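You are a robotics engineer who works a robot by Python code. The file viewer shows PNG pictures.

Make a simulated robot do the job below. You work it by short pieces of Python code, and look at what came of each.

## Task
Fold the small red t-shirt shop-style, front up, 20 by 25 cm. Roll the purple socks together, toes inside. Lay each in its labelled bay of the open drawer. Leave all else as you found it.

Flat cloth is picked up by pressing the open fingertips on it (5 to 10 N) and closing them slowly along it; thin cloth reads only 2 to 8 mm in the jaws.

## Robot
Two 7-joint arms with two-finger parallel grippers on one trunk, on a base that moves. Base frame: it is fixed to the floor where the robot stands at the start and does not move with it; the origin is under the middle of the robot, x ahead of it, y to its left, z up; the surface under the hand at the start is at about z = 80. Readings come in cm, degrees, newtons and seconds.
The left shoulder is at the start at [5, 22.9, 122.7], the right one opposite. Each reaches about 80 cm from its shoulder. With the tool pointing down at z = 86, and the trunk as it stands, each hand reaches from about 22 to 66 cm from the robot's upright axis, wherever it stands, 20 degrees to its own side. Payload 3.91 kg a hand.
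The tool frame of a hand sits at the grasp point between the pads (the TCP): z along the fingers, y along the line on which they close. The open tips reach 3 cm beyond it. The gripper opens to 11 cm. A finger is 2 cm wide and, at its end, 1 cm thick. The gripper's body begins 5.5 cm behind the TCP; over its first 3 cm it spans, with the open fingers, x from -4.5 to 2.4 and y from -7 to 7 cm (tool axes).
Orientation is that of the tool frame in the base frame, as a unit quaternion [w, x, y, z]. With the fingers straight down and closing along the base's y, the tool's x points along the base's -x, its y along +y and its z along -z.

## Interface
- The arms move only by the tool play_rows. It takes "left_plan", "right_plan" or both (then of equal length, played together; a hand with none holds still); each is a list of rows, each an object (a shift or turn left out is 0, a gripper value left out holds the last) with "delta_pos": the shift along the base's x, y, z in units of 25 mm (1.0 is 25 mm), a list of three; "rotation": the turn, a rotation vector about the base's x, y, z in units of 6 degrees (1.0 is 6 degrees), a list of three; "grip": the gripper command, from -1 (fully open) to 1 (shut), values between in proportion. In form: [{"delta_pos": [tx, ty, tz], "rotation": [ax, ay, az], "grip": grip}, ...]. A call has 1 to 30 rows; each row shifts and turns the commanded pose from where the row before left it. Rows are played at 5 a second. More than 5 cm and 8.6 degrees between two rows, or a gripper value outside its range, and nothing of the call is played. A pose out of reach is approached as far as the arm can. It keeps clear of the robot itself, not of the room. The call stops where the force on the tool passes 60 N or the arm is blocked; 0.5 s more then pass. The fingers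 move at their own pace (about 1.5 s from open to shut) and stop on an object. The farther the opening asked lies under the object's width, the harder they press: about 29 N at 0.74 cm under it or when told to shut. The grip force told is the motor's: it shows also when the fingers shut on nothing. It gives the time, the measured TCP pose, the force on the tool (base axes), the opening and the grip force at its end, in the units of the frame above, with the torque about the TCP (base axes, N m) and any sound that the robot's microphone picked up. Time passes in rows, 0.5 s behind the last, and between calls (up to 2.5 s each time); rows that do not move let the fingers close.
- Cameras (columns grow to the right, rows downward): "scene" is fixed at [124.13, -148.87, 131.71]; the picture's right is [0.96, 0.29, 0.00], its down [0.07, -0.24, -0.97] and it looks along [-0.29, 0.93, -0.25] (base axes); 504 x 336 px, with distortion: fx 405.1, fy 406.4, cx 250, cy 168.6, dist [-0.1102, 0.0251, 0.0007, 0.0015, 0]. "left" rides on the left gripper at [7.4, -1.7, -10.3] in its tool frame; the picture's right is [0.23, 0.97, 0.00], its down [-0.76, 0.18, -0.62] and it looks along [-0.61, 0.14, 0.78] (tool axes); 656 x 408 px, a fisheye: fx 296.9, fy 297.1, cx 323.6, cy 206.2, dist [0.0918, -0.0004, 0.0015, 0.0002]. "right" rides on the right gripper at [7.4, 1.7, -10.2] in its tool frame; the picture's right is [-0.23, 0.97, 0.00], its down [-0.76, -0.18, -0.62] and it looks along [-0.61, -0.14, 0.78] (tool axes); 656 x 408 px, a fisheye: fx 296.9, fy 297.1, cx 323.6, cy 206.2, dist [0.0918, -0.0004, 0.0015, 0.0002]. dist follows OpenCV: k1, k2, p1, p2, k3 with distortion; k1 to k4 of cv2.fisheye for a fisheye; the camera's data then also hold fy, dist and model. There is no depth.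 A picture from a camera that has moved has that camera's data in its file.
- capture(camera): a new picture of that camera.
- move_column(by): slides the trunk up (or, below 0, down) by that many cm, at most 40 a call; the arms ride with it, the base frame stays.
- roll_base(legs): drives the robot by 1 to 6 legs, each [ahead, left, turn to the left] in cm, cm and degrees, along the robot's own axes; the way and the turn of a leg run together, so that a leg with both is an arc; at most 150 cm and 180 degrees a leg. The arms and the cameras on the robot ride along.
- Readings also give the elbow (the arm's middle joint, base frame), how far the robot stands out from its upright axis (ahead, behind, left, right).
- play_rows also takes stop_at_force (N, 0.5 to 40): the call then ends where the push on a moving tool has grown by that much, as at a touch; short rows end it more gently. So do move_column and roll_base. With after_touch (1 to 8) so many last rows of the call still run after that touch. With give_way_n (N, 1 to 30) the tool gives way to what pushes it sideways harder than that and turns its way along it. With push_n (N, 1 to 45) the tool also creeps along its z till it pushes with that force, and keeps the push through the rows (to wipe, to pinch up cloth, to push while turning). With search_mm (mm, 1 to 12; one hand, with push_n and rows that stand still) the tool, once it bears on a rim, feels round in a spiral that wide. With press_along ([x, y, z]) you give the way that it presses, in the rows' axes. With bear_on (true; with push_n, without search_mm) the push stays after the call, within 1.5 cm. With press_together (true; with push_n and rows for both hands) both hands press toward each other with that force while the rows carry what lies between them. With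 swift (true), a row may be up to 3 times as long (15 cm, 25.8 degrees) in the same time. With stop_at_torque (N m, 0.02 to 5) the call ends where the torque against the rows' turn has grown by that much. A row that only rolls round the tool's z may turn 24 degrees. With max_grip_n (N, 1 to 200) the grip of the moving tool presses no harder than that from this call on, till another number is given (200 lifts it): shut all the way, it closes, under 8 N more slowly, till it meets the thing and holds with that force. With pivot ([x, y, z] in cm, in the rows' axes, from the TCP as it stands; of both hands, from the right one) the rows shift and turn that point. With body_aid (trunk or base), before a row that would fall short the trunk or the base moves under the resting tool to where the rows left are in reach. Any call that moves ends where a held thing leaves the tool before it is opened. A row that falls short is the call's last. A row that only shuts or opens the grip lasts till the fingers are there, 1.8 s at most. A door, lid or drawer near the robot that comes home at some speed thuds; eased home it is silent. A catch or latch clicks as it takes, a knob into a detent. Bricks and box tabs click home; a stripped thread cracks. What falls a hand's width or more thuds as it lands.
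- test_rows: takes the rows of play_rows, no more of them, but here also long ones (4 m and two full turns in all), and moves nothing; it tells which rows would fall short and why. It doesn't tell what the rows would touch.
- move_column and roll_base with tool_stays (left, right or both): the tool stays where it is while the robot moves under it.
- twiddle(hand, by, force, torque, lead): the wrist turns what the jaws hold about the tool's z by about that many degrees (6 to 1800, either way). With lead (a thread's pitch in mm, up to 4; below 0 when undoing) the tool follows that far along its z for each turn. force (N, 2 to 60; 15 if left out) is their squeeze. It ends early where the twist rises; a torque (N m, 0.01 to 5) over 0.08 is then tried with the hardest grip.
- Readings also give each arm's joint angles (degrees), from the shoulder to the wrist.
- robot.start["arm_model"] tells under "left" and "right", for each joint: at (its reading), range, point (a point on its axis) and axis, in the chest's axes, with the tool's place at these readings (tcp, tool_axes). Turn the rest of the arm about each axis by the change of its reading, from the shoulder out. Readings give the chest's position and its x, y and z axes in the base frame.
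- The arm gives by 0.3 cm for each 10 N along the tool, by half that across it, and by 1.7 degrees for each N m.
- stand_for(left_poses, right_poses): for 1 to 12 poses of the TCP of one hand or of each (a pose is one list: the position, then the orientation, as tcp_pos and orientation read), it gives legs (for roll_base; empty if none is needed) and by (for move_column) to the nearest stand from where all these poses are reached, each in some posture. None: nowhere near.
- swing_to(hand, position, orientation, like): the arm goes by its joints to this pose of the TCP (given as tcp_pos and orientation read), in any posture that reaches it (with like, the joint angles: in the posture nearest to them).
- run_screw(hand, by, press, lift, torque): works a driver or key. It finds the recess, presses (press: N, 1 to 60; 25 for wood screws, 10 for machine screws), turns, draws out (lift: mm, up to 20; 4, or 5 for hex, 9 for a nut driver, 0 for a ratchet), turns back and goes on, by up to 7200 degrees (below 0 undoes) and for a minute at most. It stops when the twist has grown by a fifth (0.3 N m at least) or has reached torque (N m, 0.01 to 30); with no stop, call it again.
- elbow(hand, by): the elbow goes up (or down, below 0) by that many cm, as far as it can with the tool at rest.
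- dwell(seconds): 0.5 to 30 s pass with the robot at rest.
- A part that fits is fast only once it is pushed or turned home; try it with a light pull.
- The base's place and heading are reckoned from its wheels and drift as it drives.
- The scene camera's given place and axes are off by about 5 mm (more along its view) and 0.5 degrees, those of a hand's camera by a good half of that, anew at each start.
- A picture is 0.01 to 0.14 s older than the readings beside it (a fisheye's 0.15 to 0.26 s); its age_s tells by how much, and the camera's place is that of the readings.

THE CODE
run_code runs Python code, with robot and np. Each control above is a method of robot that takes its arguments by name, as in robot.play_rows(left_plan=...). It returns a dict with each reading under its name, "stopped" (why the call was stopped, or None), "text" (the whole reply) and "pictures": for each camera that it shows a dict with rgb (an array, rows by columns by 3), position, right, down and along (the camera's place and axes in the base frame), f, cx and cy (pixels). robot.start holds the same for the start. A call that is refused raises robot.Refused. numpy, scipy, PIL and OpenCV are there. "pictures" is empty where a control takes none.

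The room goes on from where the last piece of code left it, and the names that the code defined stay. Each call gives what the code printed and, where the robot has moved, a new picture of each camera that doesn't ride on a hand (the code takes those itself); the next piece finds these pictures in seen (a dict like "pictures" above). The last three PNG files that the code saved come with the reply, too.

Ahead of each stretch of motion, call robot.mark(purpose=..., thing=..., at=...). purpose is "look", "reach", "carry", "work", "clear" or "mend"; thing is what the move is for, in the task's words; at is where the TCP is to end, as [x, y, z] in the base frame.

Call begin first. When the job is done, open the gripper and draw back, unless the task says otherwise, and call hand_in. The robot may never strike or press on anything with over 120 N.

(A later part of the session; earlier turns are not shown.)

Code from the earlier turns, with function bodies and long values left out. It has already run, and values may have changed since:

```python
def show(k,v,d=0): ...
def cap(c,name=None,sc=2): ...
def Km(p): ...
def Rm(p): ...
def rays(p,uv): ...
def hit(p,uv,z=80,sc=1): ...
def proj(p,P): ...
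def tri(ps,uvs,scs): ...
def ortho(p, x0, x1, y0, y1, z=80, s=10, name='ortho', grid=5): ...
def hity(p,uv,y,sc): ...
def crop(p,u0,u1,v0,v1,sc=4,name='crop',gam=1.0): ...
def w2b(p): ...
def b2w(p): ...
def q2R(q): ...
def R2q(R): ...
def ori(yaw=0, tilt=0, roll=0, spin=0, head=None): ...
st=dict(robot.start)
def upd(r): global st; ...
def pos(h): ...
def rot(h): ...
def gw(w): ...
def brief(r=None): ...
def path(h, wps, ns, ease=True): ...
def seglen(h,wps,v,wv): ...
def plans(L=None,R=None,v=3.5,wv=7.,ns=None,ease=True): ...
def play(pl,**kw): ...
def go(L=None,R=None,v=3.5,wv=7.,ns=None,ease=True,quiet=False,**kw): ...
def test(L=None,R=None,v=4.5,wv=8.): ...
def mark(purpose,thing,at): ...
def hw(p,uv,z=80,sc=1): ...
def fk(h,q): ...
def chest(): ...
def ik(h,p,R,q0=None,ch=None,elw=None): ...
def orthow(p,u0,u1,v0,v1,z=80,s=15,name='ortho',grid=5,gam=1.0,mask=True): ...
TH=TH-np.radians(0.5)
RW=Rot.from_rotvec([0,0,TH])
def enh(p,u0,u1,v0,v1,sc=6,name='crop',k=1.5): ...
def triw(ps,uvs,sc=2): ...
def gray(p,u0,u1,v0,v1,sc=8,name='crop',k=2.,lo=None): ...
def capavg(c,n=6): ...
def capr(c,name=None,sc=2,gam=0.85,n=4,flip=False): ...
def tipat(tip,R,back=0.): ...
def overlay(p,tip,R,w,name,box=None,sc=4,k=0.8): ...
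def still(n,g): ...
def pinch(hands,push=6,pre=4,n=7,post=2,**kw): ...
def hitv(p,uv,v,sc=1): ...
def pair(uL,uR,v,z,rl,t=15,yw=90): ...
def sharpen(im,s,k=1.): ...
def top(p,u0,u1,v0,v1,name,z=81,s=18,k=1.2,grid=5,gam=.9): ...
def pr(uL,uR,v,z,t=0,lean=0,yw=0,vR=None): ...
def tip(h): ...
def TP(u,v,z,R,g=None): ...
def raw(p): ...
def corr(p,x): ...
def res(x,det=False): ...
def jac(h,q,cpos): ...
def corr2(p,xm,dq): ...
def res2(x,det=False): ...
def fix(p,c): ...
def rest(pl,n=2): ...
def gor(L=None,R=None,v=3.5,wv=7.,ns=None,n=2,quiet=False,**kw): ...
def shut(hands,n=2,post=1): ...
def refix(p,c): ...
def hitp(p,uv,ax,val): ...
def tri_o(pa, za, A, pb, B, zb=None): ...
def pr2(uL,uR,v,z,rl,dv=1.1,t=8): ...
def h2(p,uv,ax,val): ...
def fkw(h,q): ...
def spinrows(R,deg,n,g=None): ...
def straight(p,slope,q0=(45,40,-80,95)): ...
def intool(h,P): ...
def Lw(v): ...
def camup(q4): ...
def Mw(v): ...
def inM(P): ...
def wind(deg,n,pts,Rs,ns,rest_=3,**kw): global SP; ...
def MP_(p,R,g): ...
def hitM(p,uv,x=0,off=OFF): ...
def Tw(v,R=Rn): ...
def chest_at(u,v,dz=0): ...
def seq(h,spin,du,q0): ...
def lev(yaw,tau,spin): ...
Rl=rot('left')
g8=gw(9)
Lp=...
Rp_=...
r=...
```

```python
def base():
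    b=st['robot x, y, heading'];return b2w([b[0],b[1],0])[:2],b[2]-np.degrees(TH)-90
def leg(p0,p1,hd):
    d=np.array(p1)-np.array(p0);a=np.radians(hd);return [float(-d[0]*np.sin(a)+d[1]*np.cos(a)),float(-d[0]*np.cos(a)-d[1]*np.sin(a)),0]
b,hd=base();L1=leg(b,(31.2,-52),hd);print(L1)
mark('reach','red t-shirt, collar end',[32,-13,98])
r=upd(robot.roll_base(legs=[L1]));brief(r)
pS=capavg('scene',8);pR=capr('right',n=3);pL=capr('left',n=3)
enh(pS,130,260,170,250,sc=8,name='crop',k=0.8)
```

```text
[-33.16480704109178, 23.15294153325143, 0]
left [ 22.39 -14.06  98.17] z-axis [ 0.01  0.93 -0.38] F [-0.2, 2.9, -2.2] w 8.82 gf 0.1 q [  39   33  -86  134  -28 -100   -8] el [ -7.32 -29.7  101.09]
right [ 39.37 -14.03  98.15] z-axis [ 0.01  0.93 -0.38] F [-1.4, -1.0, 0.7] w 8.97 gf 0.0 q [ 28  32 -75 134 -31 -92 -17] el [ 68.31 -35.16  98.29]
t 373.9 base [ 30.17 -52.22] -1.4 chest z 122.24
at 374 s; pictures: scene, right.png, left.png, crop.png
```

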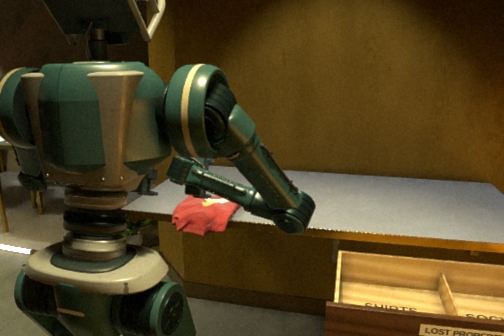

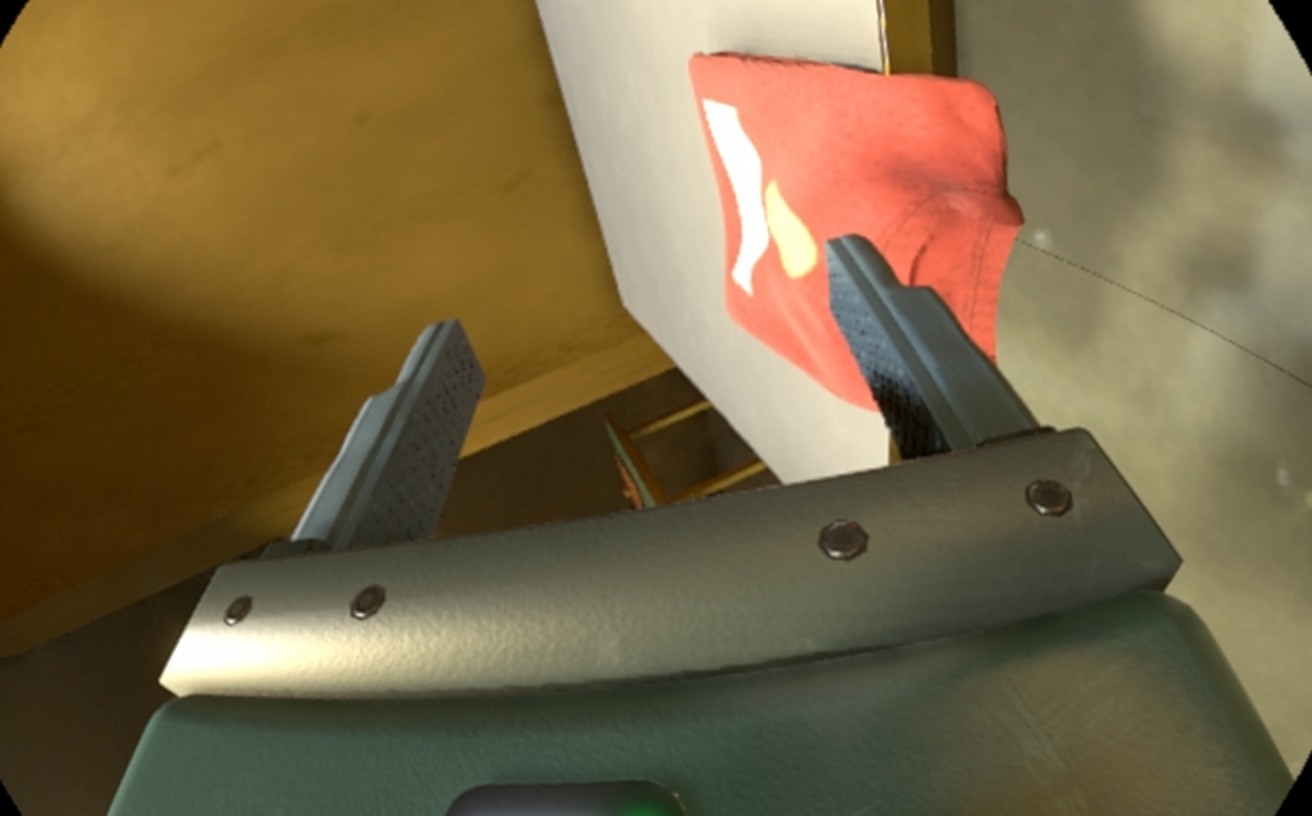

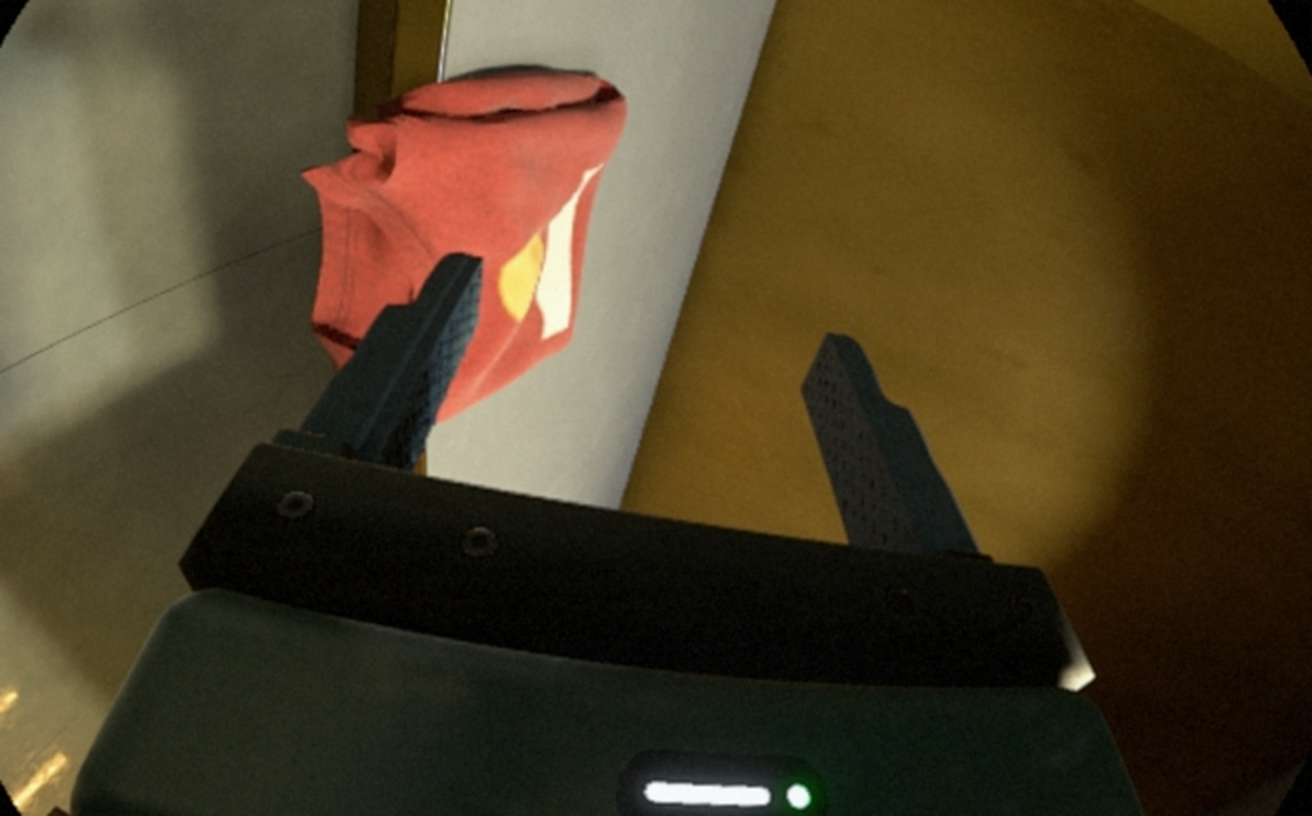

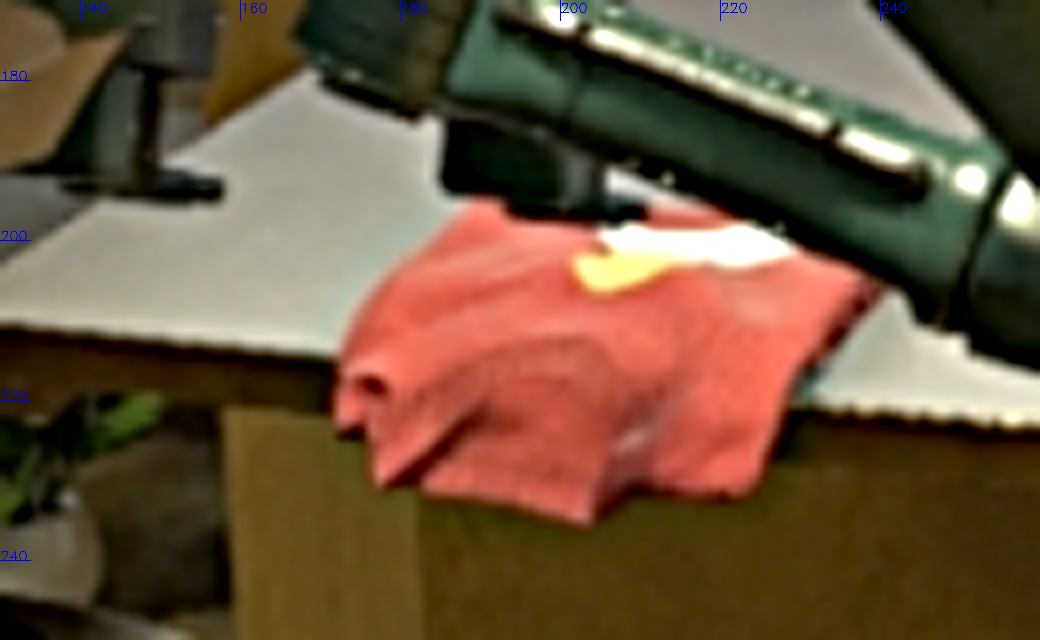

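```python
pR=capavg('right',6);pL=capavg('left',6)
enh(pR,330,530,10,220,sc=5,name='crop',k=1.2)
enh(pL,135,335,15,225,sc=5,name='crop2',k=1.2)
print('edge R',hw(pR,(440,3),80),hw(pR,(443,35),80),hw(pR,(444,225),80))
print('edge L',hw(pL,(225,2),80),hw(pL,(221,38),80),hw(pL,(213.5,230),80))
print('collar R corner',triw([pR,pL],[(512,111),(156.5,162)],1))
print('fold R corner',triw([pR,pL],[(346,28),(284,170)],1))
print('fold L corner',triw([pR,pL],[(364,158),(312,48)],1))
print('collar L corner',triw([pS,pL],[(178,231),(151,87)],1),triw([pS,pL],[(204,235.5),(156.5,162)],1),triw([pS,pR],[(204,235.5),(512,111)],1))
print('R shoulder',triw([pS,pR],[(224,231.5),(495,44)],1))
print('L shoulder',triw([pS,pL],[(172.5,224),(174,63)],1))
```

```text
edge R [[44.43 -1.18 80.  ]] [[41.49 -1.2  80.  ]] [[17.24 -0.82 80.  ]]
edge L [[17.02  1.08 80.  ]] [[20.59  1.11 80.  ]] [[47.75  1.45 80.  ]]
collar R corner (array([33.99, -5.59, 76.23]), [array([-8., -0.]), array([-7.,  1.])])
fold R corner (array([42.28, 15.13, 83.11]), [array([-6.,  2.]), array([-5., -1.])])
fold L corner (array([21.81, 15.76, 83.55]), [array([-3.,  1.]), array([-3., -1.])])
collar L corner (array([25.39, -4.9 , 76.59]), [array([-0.,  0.]), array([1., 0.])]) (array([34.65, -4.28, 75.8 ]), [array([ 0., -0.]), array([-0., -0.])]) (array([35.33, -7.34, 77.31]), [array([-1., -0.]), array([ 0., -5.])])
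R shoulder (array([41.57, -5.94, 78.63]), [array([-2.,  0.]), array([-2., -8.])])
L shoulder (array([22.86, -3.58, 78.38]), [array([-0.,  0.]), array([0., 0.])])
at 374 s; pictures: crop.png, crop2.png
```

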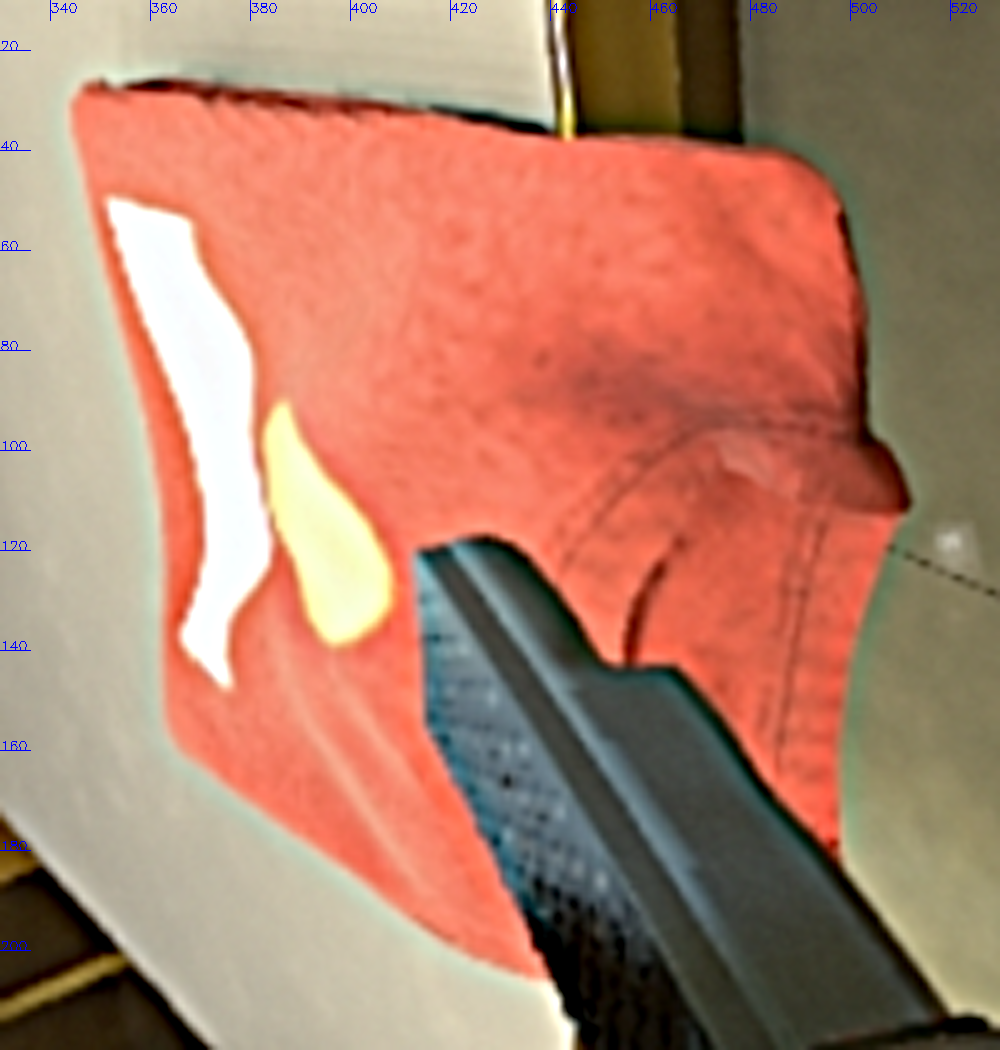

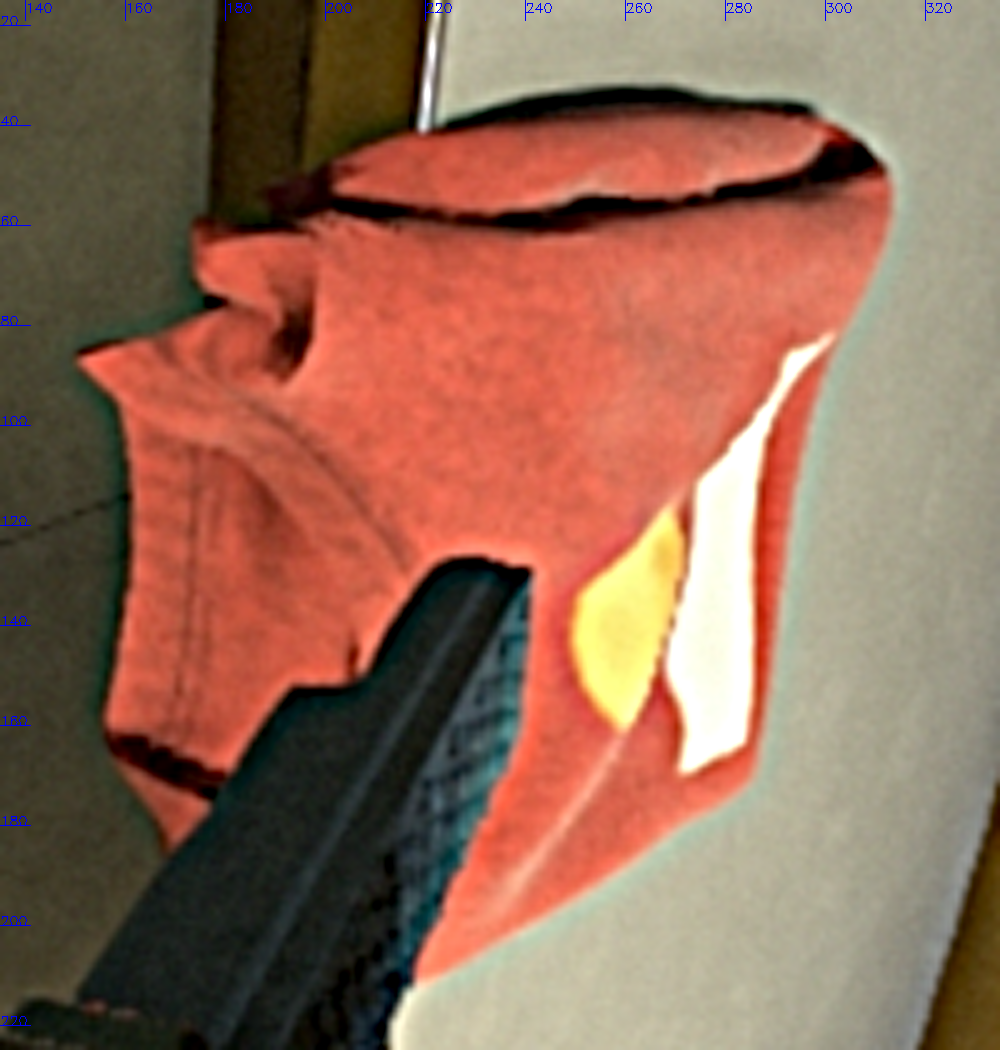

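```python
gO=gw(10.5)
Lp=[TP(24.3,-11,87,lev(0,80,270),gO),TP(25.3,-9,79,lev(0,88,270),gO)]
Rp_=[TP(39.3,-12,87,lev(0,80,90),gO),TP(38.8,-10.5,79,lev(0,88,90),gO)]
ext=[TP(25.5,0.3,79.5,lev(0,88,270),gO)],[TP(38.6,-1.5,79.5,lev(0,88,90),gO)]
r=test(L=Lp+ext[0],R=Rp_+ext[1])
if 'every row' in r['text']:
    mark('reach','red t-shirt, collar end',[32,-3.5,80])
    gor(L=Lp,R=Rp_,v=3,n=2)
    pS=capavg('scene',8);pR=capr('right',n=4,gam=.7);pL=capr('left',n=4,gam=.7)
    enh(pS,130,260,170,260,sc=8,name='crop',k=0.8)
```

```text
every row is in reach
left [ 25.31 -11.9   79.08] z-axis [ 0.    1.   -0.03] F [0.5, 3.1, -2.5] w 10.32 gf 0.1 q [  28   18 -100   82  -61  -87   28] el [ -0.27 -32.97  95.51]
right [ 38.86 -13.42  79.1 ] z-axis [-0.    1.   -0.04] F [-2.0, -0.8, 0.2] w 10.38 gf 0.0 q [ 18  24 -88  86 -73 -77  26] el [ 64.2  -39.05  94.51]
t 376.6 base [ 29.96 -52.24] -1.4 chest z 122.19
  > left joints allow a turn about the tool's z of: [220.0, -150.0]
  > right joints allow a turn about the tool's z of: [140.0, -220.0]
at 377 s; pictures: scene, right.png, left.png, crop.png
```

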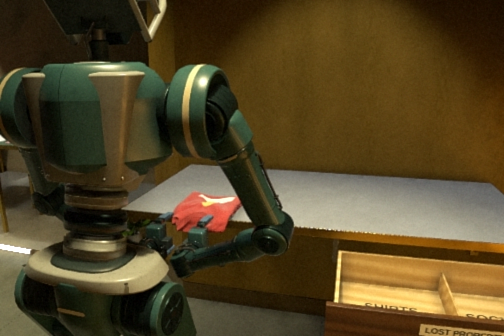

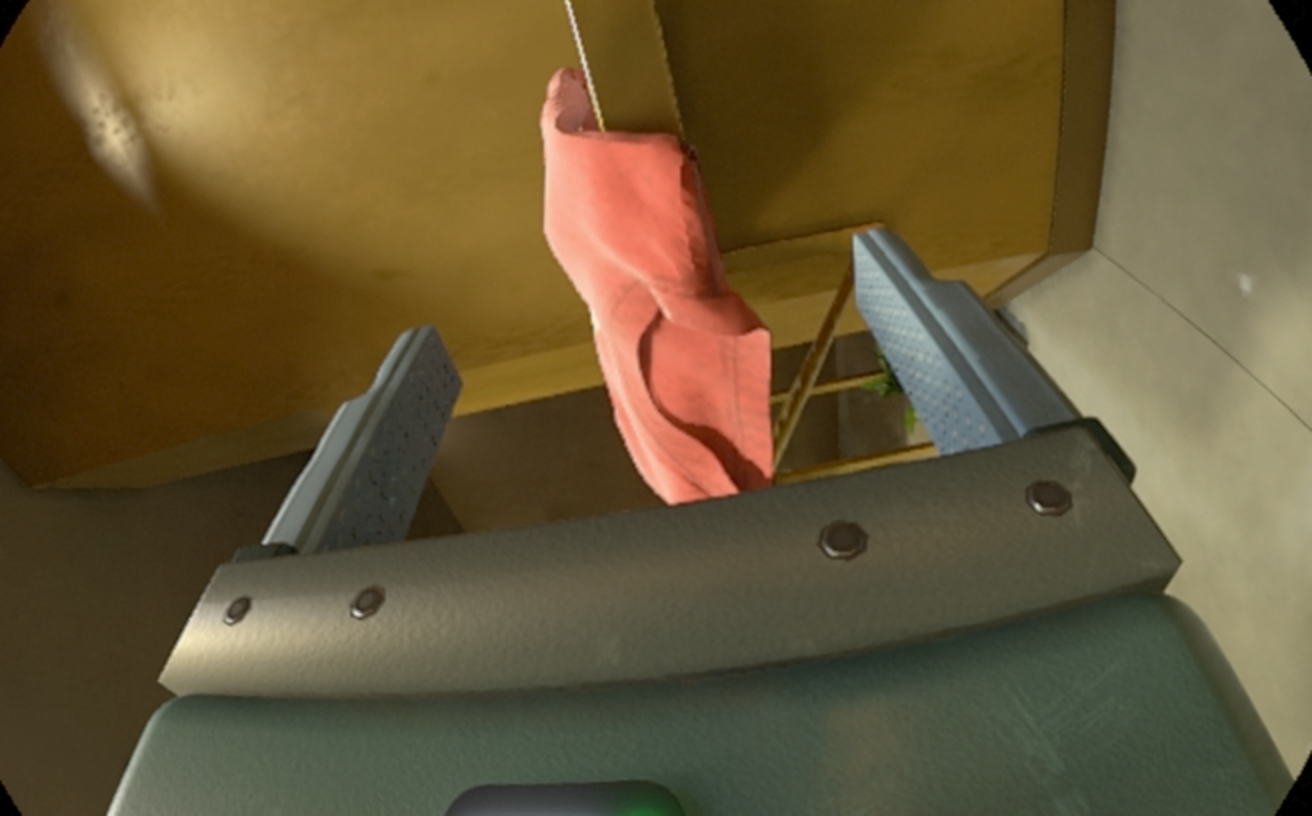

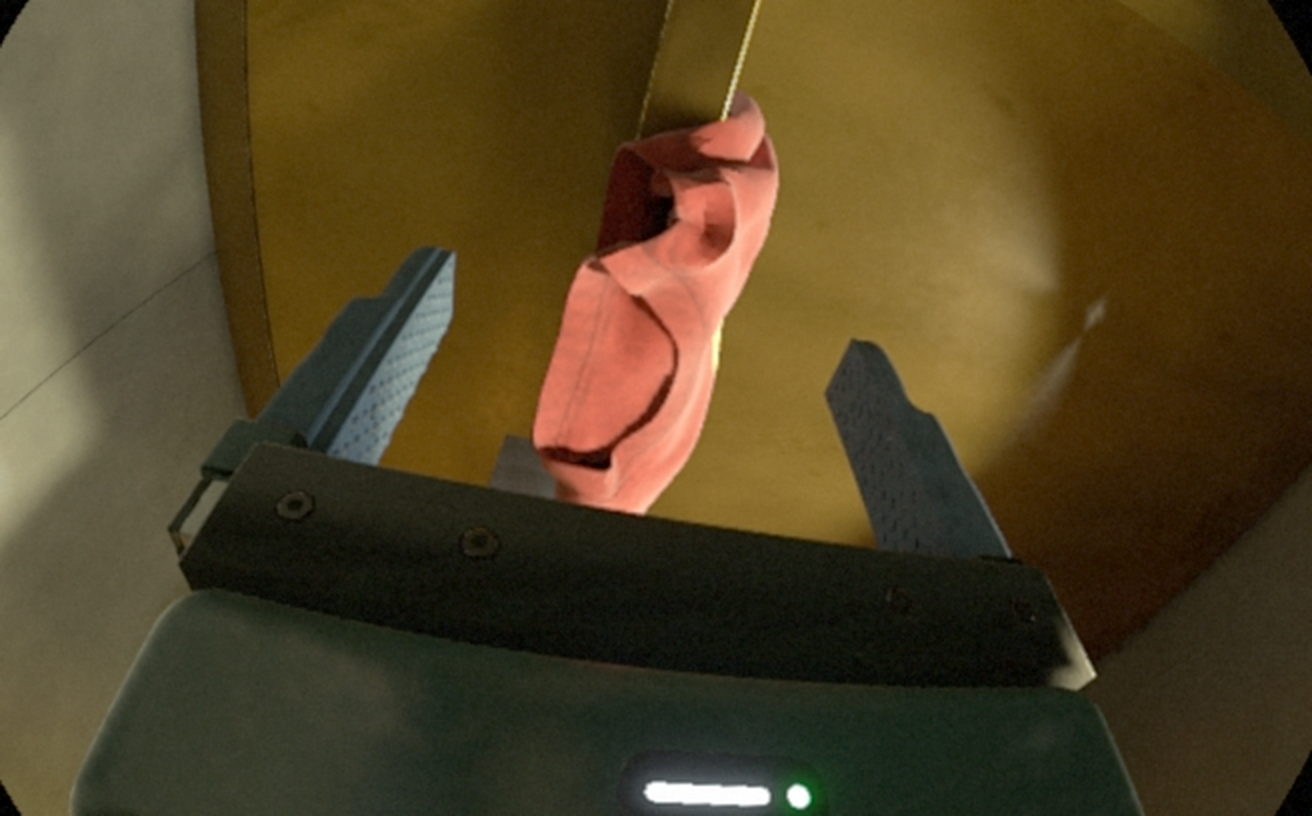

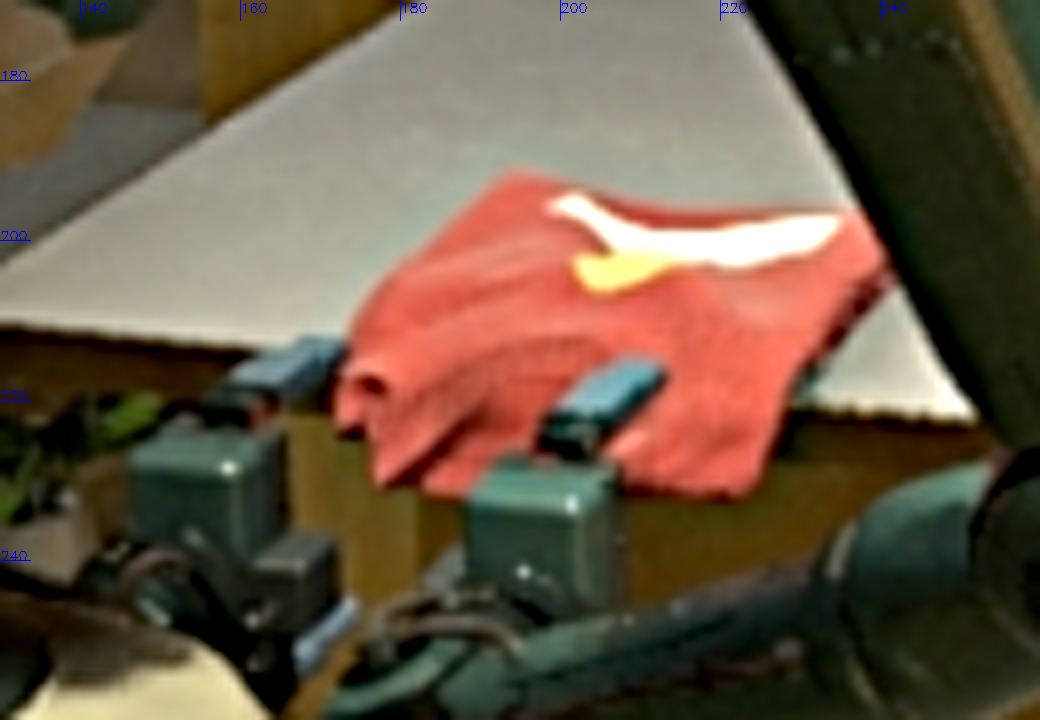

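```python
def repose(p,h,P,R):
    q=dict(p);T=R*rot(h).inv();t0=np.array(st[h+'_tcp_pos'])
    q['position']=w2b(P)+T.apply(np.array(p['position'])-t0)
    for k in ('right','down','along'): q[k]=T.apply(p[k])
    return q
pR=capavg('right',8);pL=capavg('left',8)
pL0_=repose(pL,'left',[22.39,-14.06,98.17],lev(-.15,67.8,270));pR0_=repose(pR,'right',[39.37,-14.03,98.15],lev(-.15,67.8,90))
print('L collar',triw([pL0_,pL],[(151,87),(293,130)],1))
print('L hem corner',triw([pL0_,pL],[(188,54),(311,72)],1))
print('L shoulder',triw([pL0_,pL],[(174,60),(328,84)],1))
print('L collar R',triw([pL0_,pL],[(156.5,162),(267,221)],1))
print('R collar',triw([pR0_,pR],[(512,111),(385,166)],1))
print('R shoulder',triw([pR0_,pR],[(495,45),(339,68)],1))
# table edge: a line along u seen in two pictures
def edge(pa,ua,pb,ub):
    A=[];B=[]
    for p,uv in ((pa,ua),(pb,ub)):
        r=RW.inv().apply(rays(p,np.array([uv],float)))[0];o=b2w(p['position']);A.append([r[2],-r[1]]);B.append(r[2]*o[1]-r[1]*o[2])
    return np.linalg.solve(A,B).round(2)
print('edge L',edge(pL0_,(221,38),pL,(364,55)),'low',edge(pL0_,(196,38),pL,(320,66)))
print('edge R',edge(pR0_,(443,35),pR,(300,62)),'low',edge(pR0_,(466,35),pR,(340,62)))
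for nm,p in (('crop',pL),('crop2',pR)):
    p2=dict(p);p2['rgb']=(255*(p['rgb']/255.)**0.55).astype(np.uint8);enh(p2,255,400,25,255,sc=5,name=nm,k=1.5)
```

```text
L collar (array([25.32, -5.33, 76.79]), [array([-1.,  2.]), array([ 1., -3.])])
L hem corner (array([22.75, -0.51, 77.01]), [array([-0.,  2.]), array([ 0., -2.])])
L shoulder (array([22.57, -3.65, 78.26]), [array([-0.,  1.]), array([ 0., -1.])])
L collar R (array([34.18, -4.62, 76.13]), [array([ 0., -1.]), array([-0.,  1.])])
R collar (array([33.92, -5.57, 75.2 ]), [array([-1., -4.]), array([1., 6.])])
R shoulder (array([40.96, -4.75, 77.01]), [array([-1., -8.]), array([ 2., 11.])])
edge L [ 0.4  80.46] low [-0.01 77.55]
edge R [-0.7  79.55] low [-0.89 76.68]
at 377 s; pictures: crop.png, crop2.png
```

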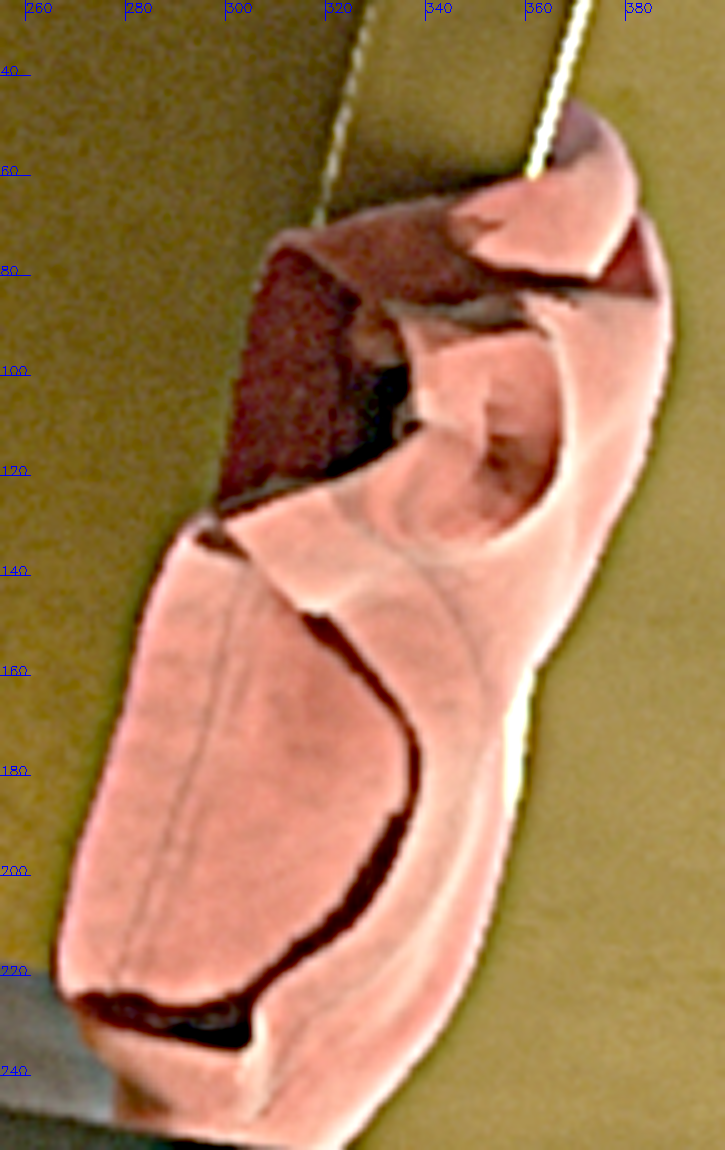

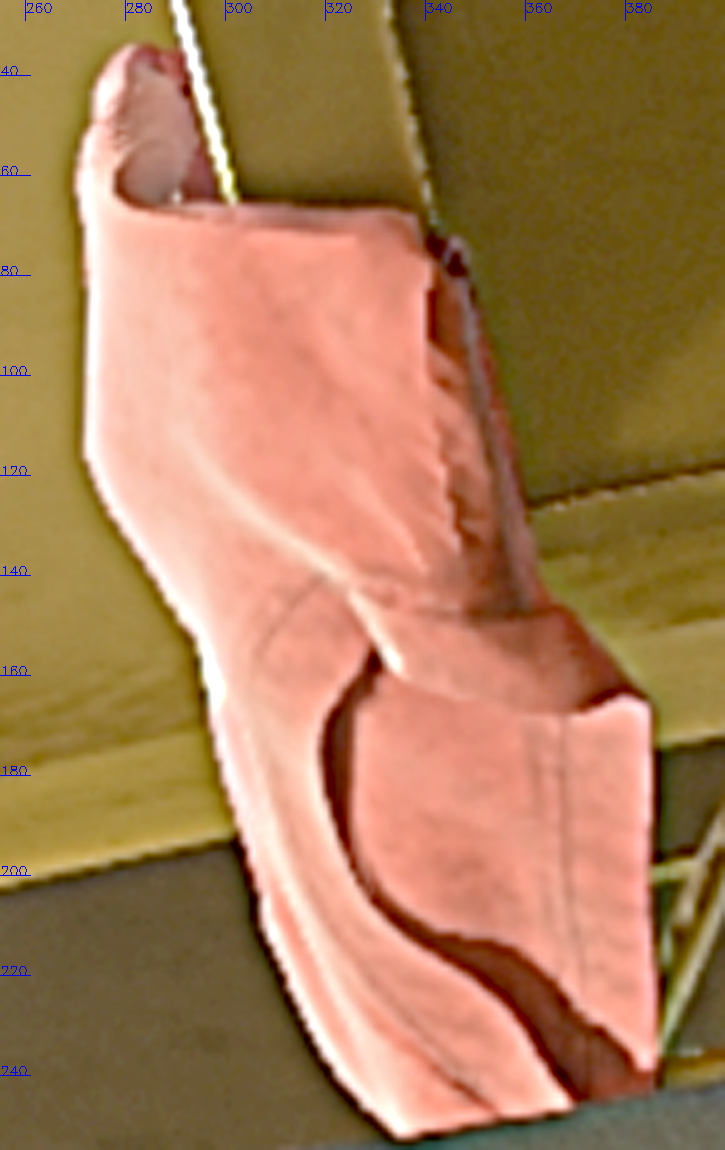

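```python
FACE={'left':0.15,'right':-0.8};UND={'left':77.5,'right':76.7};UU={'left':25.6,'right':38.6};SPN={'left':270,'right':90}
def LF(h,dv,dz,tau,w,g=None):
    # waypoint by the lower finger's tip (inner face), relative to the table top's lower front corner
    t=np.radians(tau);n=np.array([0,np.cos(t),np.sin(t)])
    return TP(*(np.array([UU[h],FACE[h]+dv,UND[h]+dz])+n*w/2),lev(0,tau,SPN[h]),gw(w) if g is None else g)
def both(specs): return dict(L=[LF('left',*s) for s in specs],R=[LF('right',*s) for s in specs])
S=[(-2.5,-3.3,84,9.8),(1.9,-2.6,80,9.4),(1.9,-1.3,80,9.0)]
r=test(**both(S+[(-0.4,0,80,8),(-0.4,3.4,80,0.6)]))
if 'every row' in r['text']:
    mark('reach','red t-shirt, collar end and hem',[32,-2,80])
    gor(**both(S),v=1.6,n=2,stop_at_force=None) if False else gor(**both(S),v=1.6,n=2)
    pR=capr('right',n=5,gam=.65);pL=capr('left',n=5,gam=.65)
```

```text
every row is in reach
left [25.54 -0.16 81.14] z-axis [-0.    0.98 -0.18] F [0.0, 3.1, -2.2] w 8.94 gf 0.1 q [ 38  17 -92  76 -45 -70  23] el [  0.68 -28.11  98.53]
right [38.63 -1.02 80.34] z-axis [ 0.    0.99 -0.17] F [-1.7, -0.8, 0.1] w 8.91 gf 0.0 q [ 29  20 -80  78 -56 -61  20] el [ 62.22 -33.14  96.41]
t 379.6 base [ 29.96 -52.24] -1.4 chest z 122.26
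  > left joints allow a turn about the tool's z of: [230.0, -160.0]
  > right joints allow a turn about the tool's z of: [160.0, -230.0]
at 380 s; pictures: scene, right.png, left.png
```

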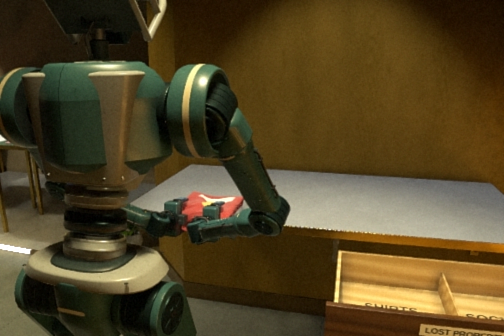

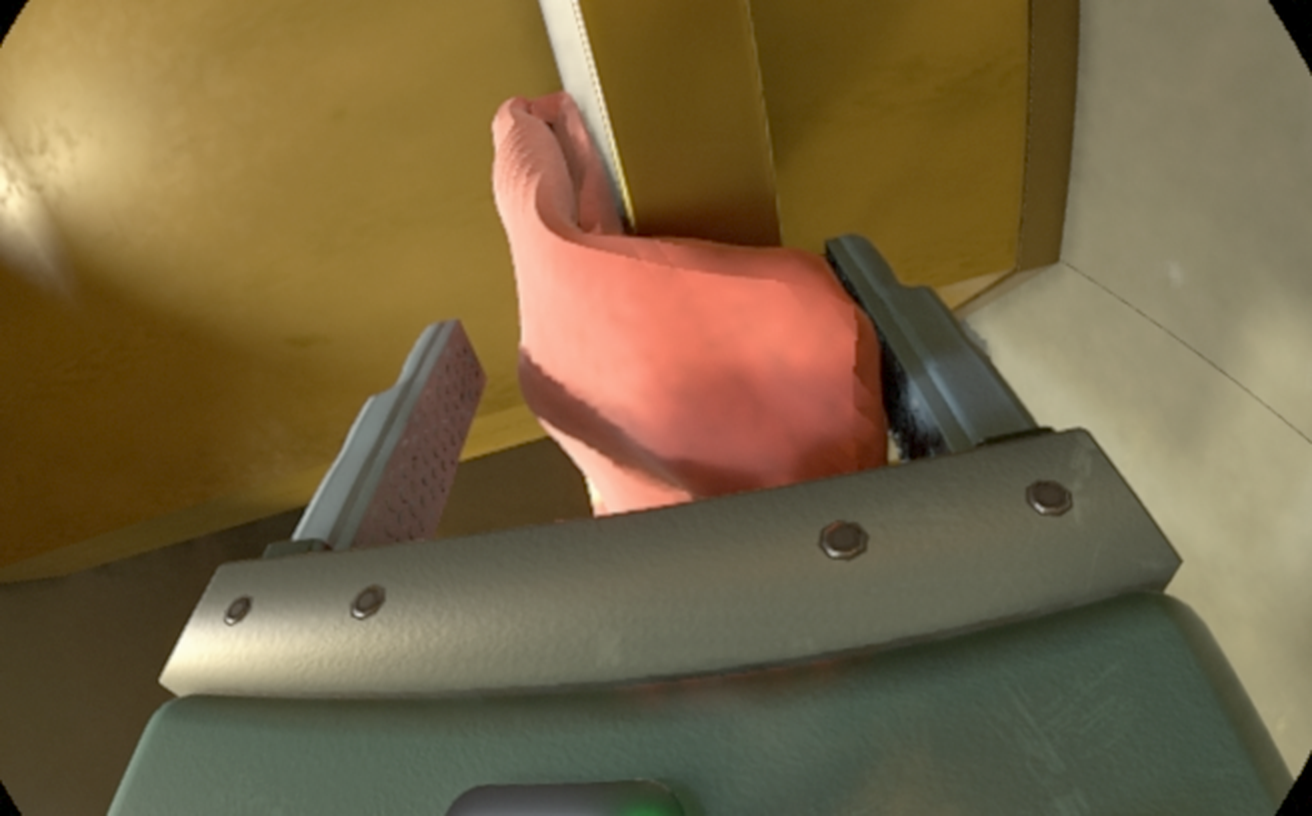

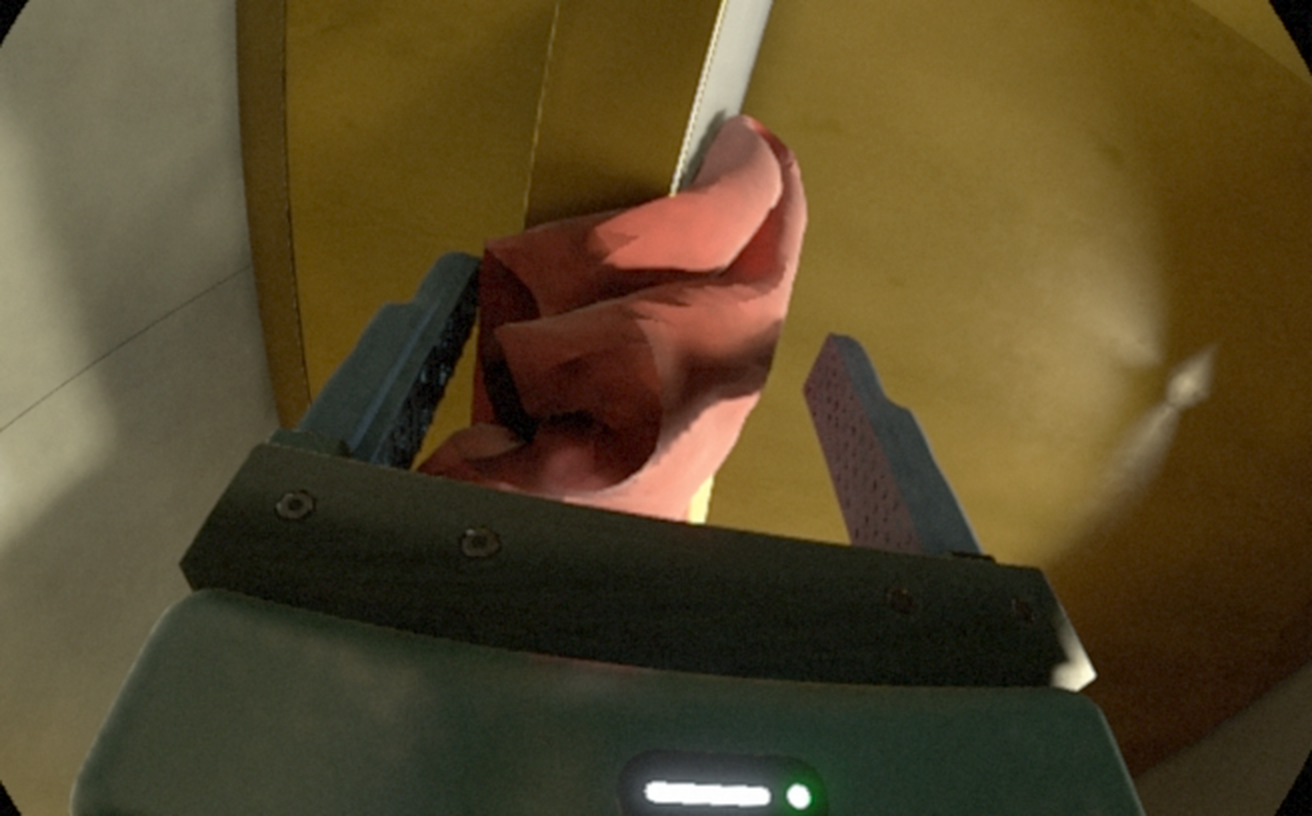

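```python
pR1=repose(pR,'right',[38.86,-13.42,79.1],lev(0,88,90));pL1=repose(pL,'left',[25.31,-11.9,79.08],lev(0,88,270))
print('L top',edge(pL1,(364,55),pL,(337,90)),edge(pL0_,(221,38),pL,(337,90)),'low',edge(pL1,(320,66),pL,(263,105)),edge(pL0_,(196,38),pL,(263,105)))
print('R top',edge(pR1,(300,62),pR,(316,108)),edge(pR0_,(443,35),pR,(316,108)),'low',edge(pR1,(340,62),pR,(389,115)),edge(pR0_,(466,35),pR,(389,115)))
print('L hem',triw([pL1,pL],[(311,72),(243,120)],1))
for h,p,sg in (('left',pL,-1),('right',pR,1)):
    c=np.array(st[h+'_tcp_pos'])+rot(h).apply([1,sg*st[h+'_gripper_width']/2,3]);print(h,b2w(c).round(2),proj(p,c))
p2=dict(pL);p2['rgb']=(255*(pL['rgb']/255.)**0.5).astype(np.uint8);enh(p2,190,340,80,250,sc=6,name='crop',k=1.5)
enh(pR,340,490,80,250,sc=6,name='crop2',k=1.5)
```

```text
L top [-0.59 80.37] [ 0.61 80.29] low [ 0.29 77.59] [-0.22 77.74]
R top [-0.92 79.57] [-0.7  79.55] low [-0.25 76.69] [-1.2  76.99]
L hem (array([22.91, -0.39, 77.06]), [array([0., 0.]), array([-0., -0.])])
left [24.52  1.99 76.21] [[243.08 128.91]]
right [39.65  1.17 75.44] [[405.94 120.72]]
at 380 s; pictures: crop.png, crop2.png
```

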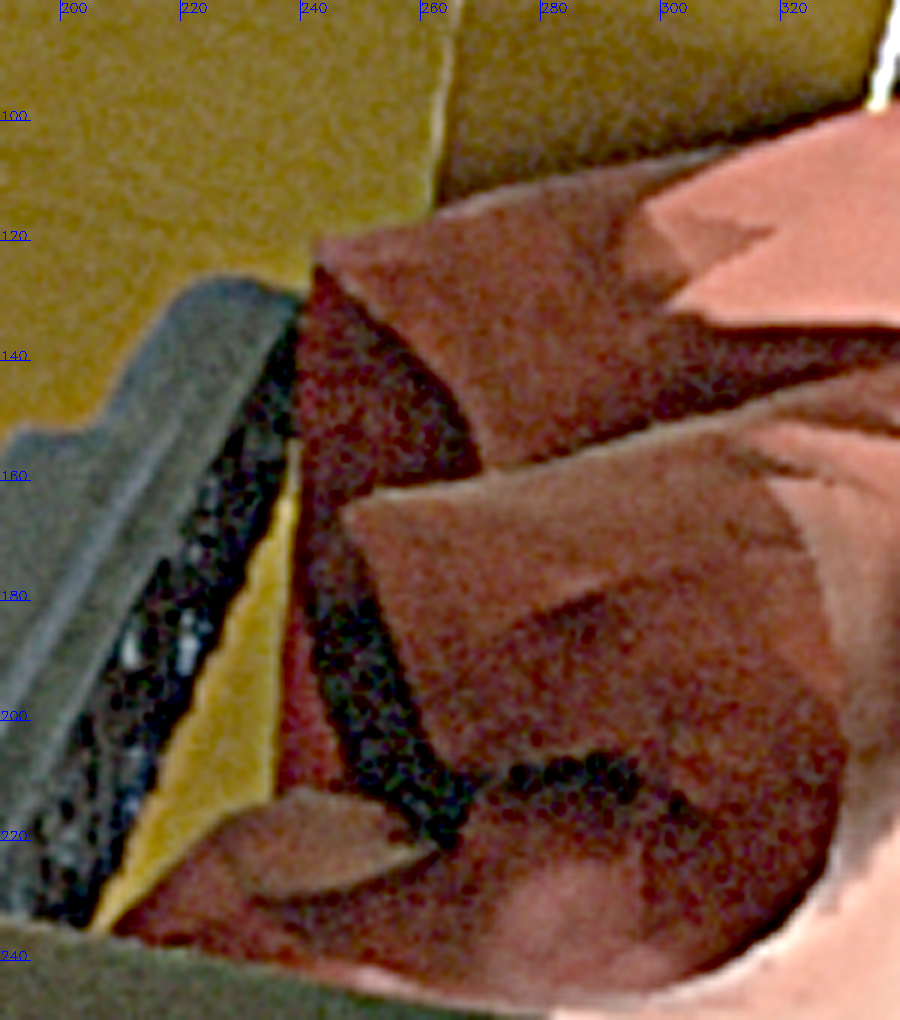

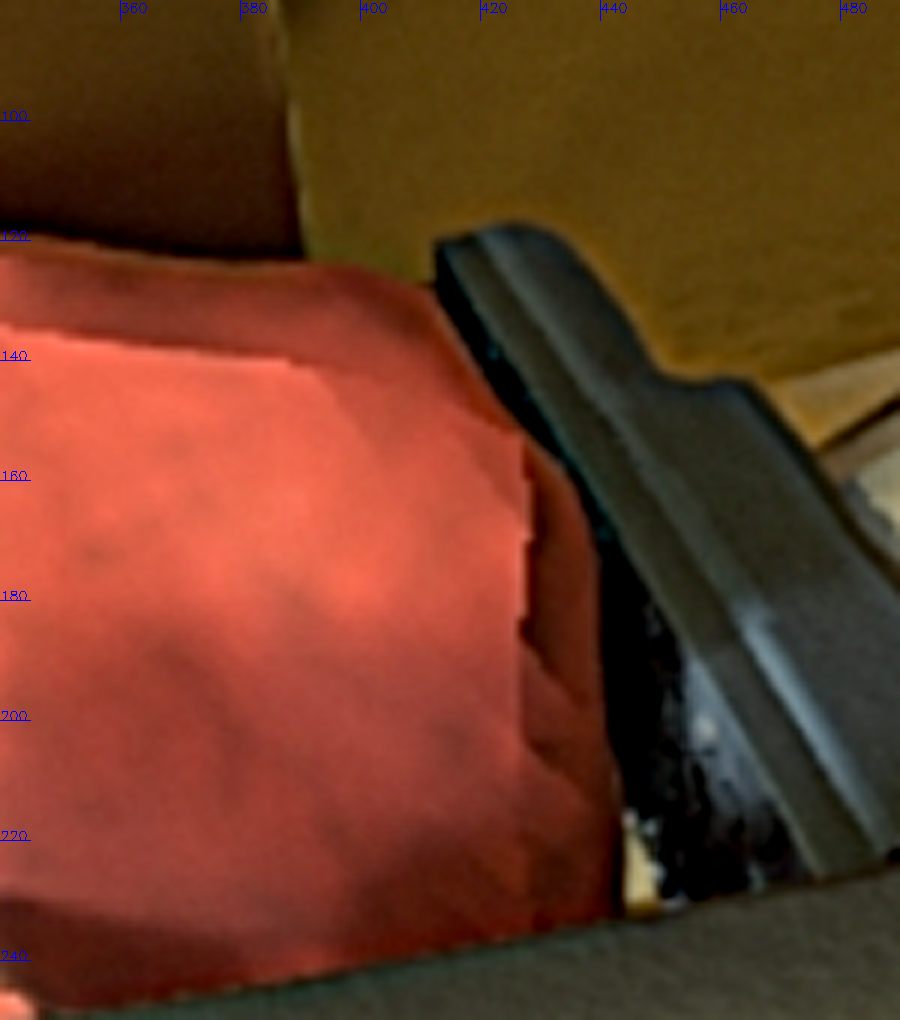

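```python
UND={'left':77.7,'right':77.1};FACE={'left':0.2,'right':-0.75}
S=[(1.9,-0.6,80,9.0),(-0.5,-0.12,80,9.0),(-0.5,2.7,82,9.0)]
mark('reach','red t-shirt, collar end and hem',[32,-3,83])
r=gor(**both(S),ns=[2,5,6],n=2,stop_at_force=8)
pR=capr('right',n=5,gam=.65);pL=capr('left',n=5,gam=.6)
```

```text
left [25.64 -2.61 85.27] z-axis [-0.    0.99 -0.14] F [0.3, -0.4, -0.2] w 8.94 gf 0.0 q [ 39  21 -92  89 -46 -77  18] el [ -1.43 -28.29  98.99]
right [38.62 -3.59 84.61] z-axis [-0.    0.99 -0.14] F [-0.1, -0.2, -0.1] w 8.94 gf 0.4 q [ 28  25 -80  91 -54 -67  14] el [ 64.67 -33.97  96.89]
t 382.8 base [ 29.96 -52.24] -1.4 chest z 122.17
  > left joints allow a turn about the tool's z of: [230.0, -170.0]
  > right joints allow a turn about the tool's z of: [170.0, -220.0]
at 383 s; pictures: scene, right.png, left.png
```

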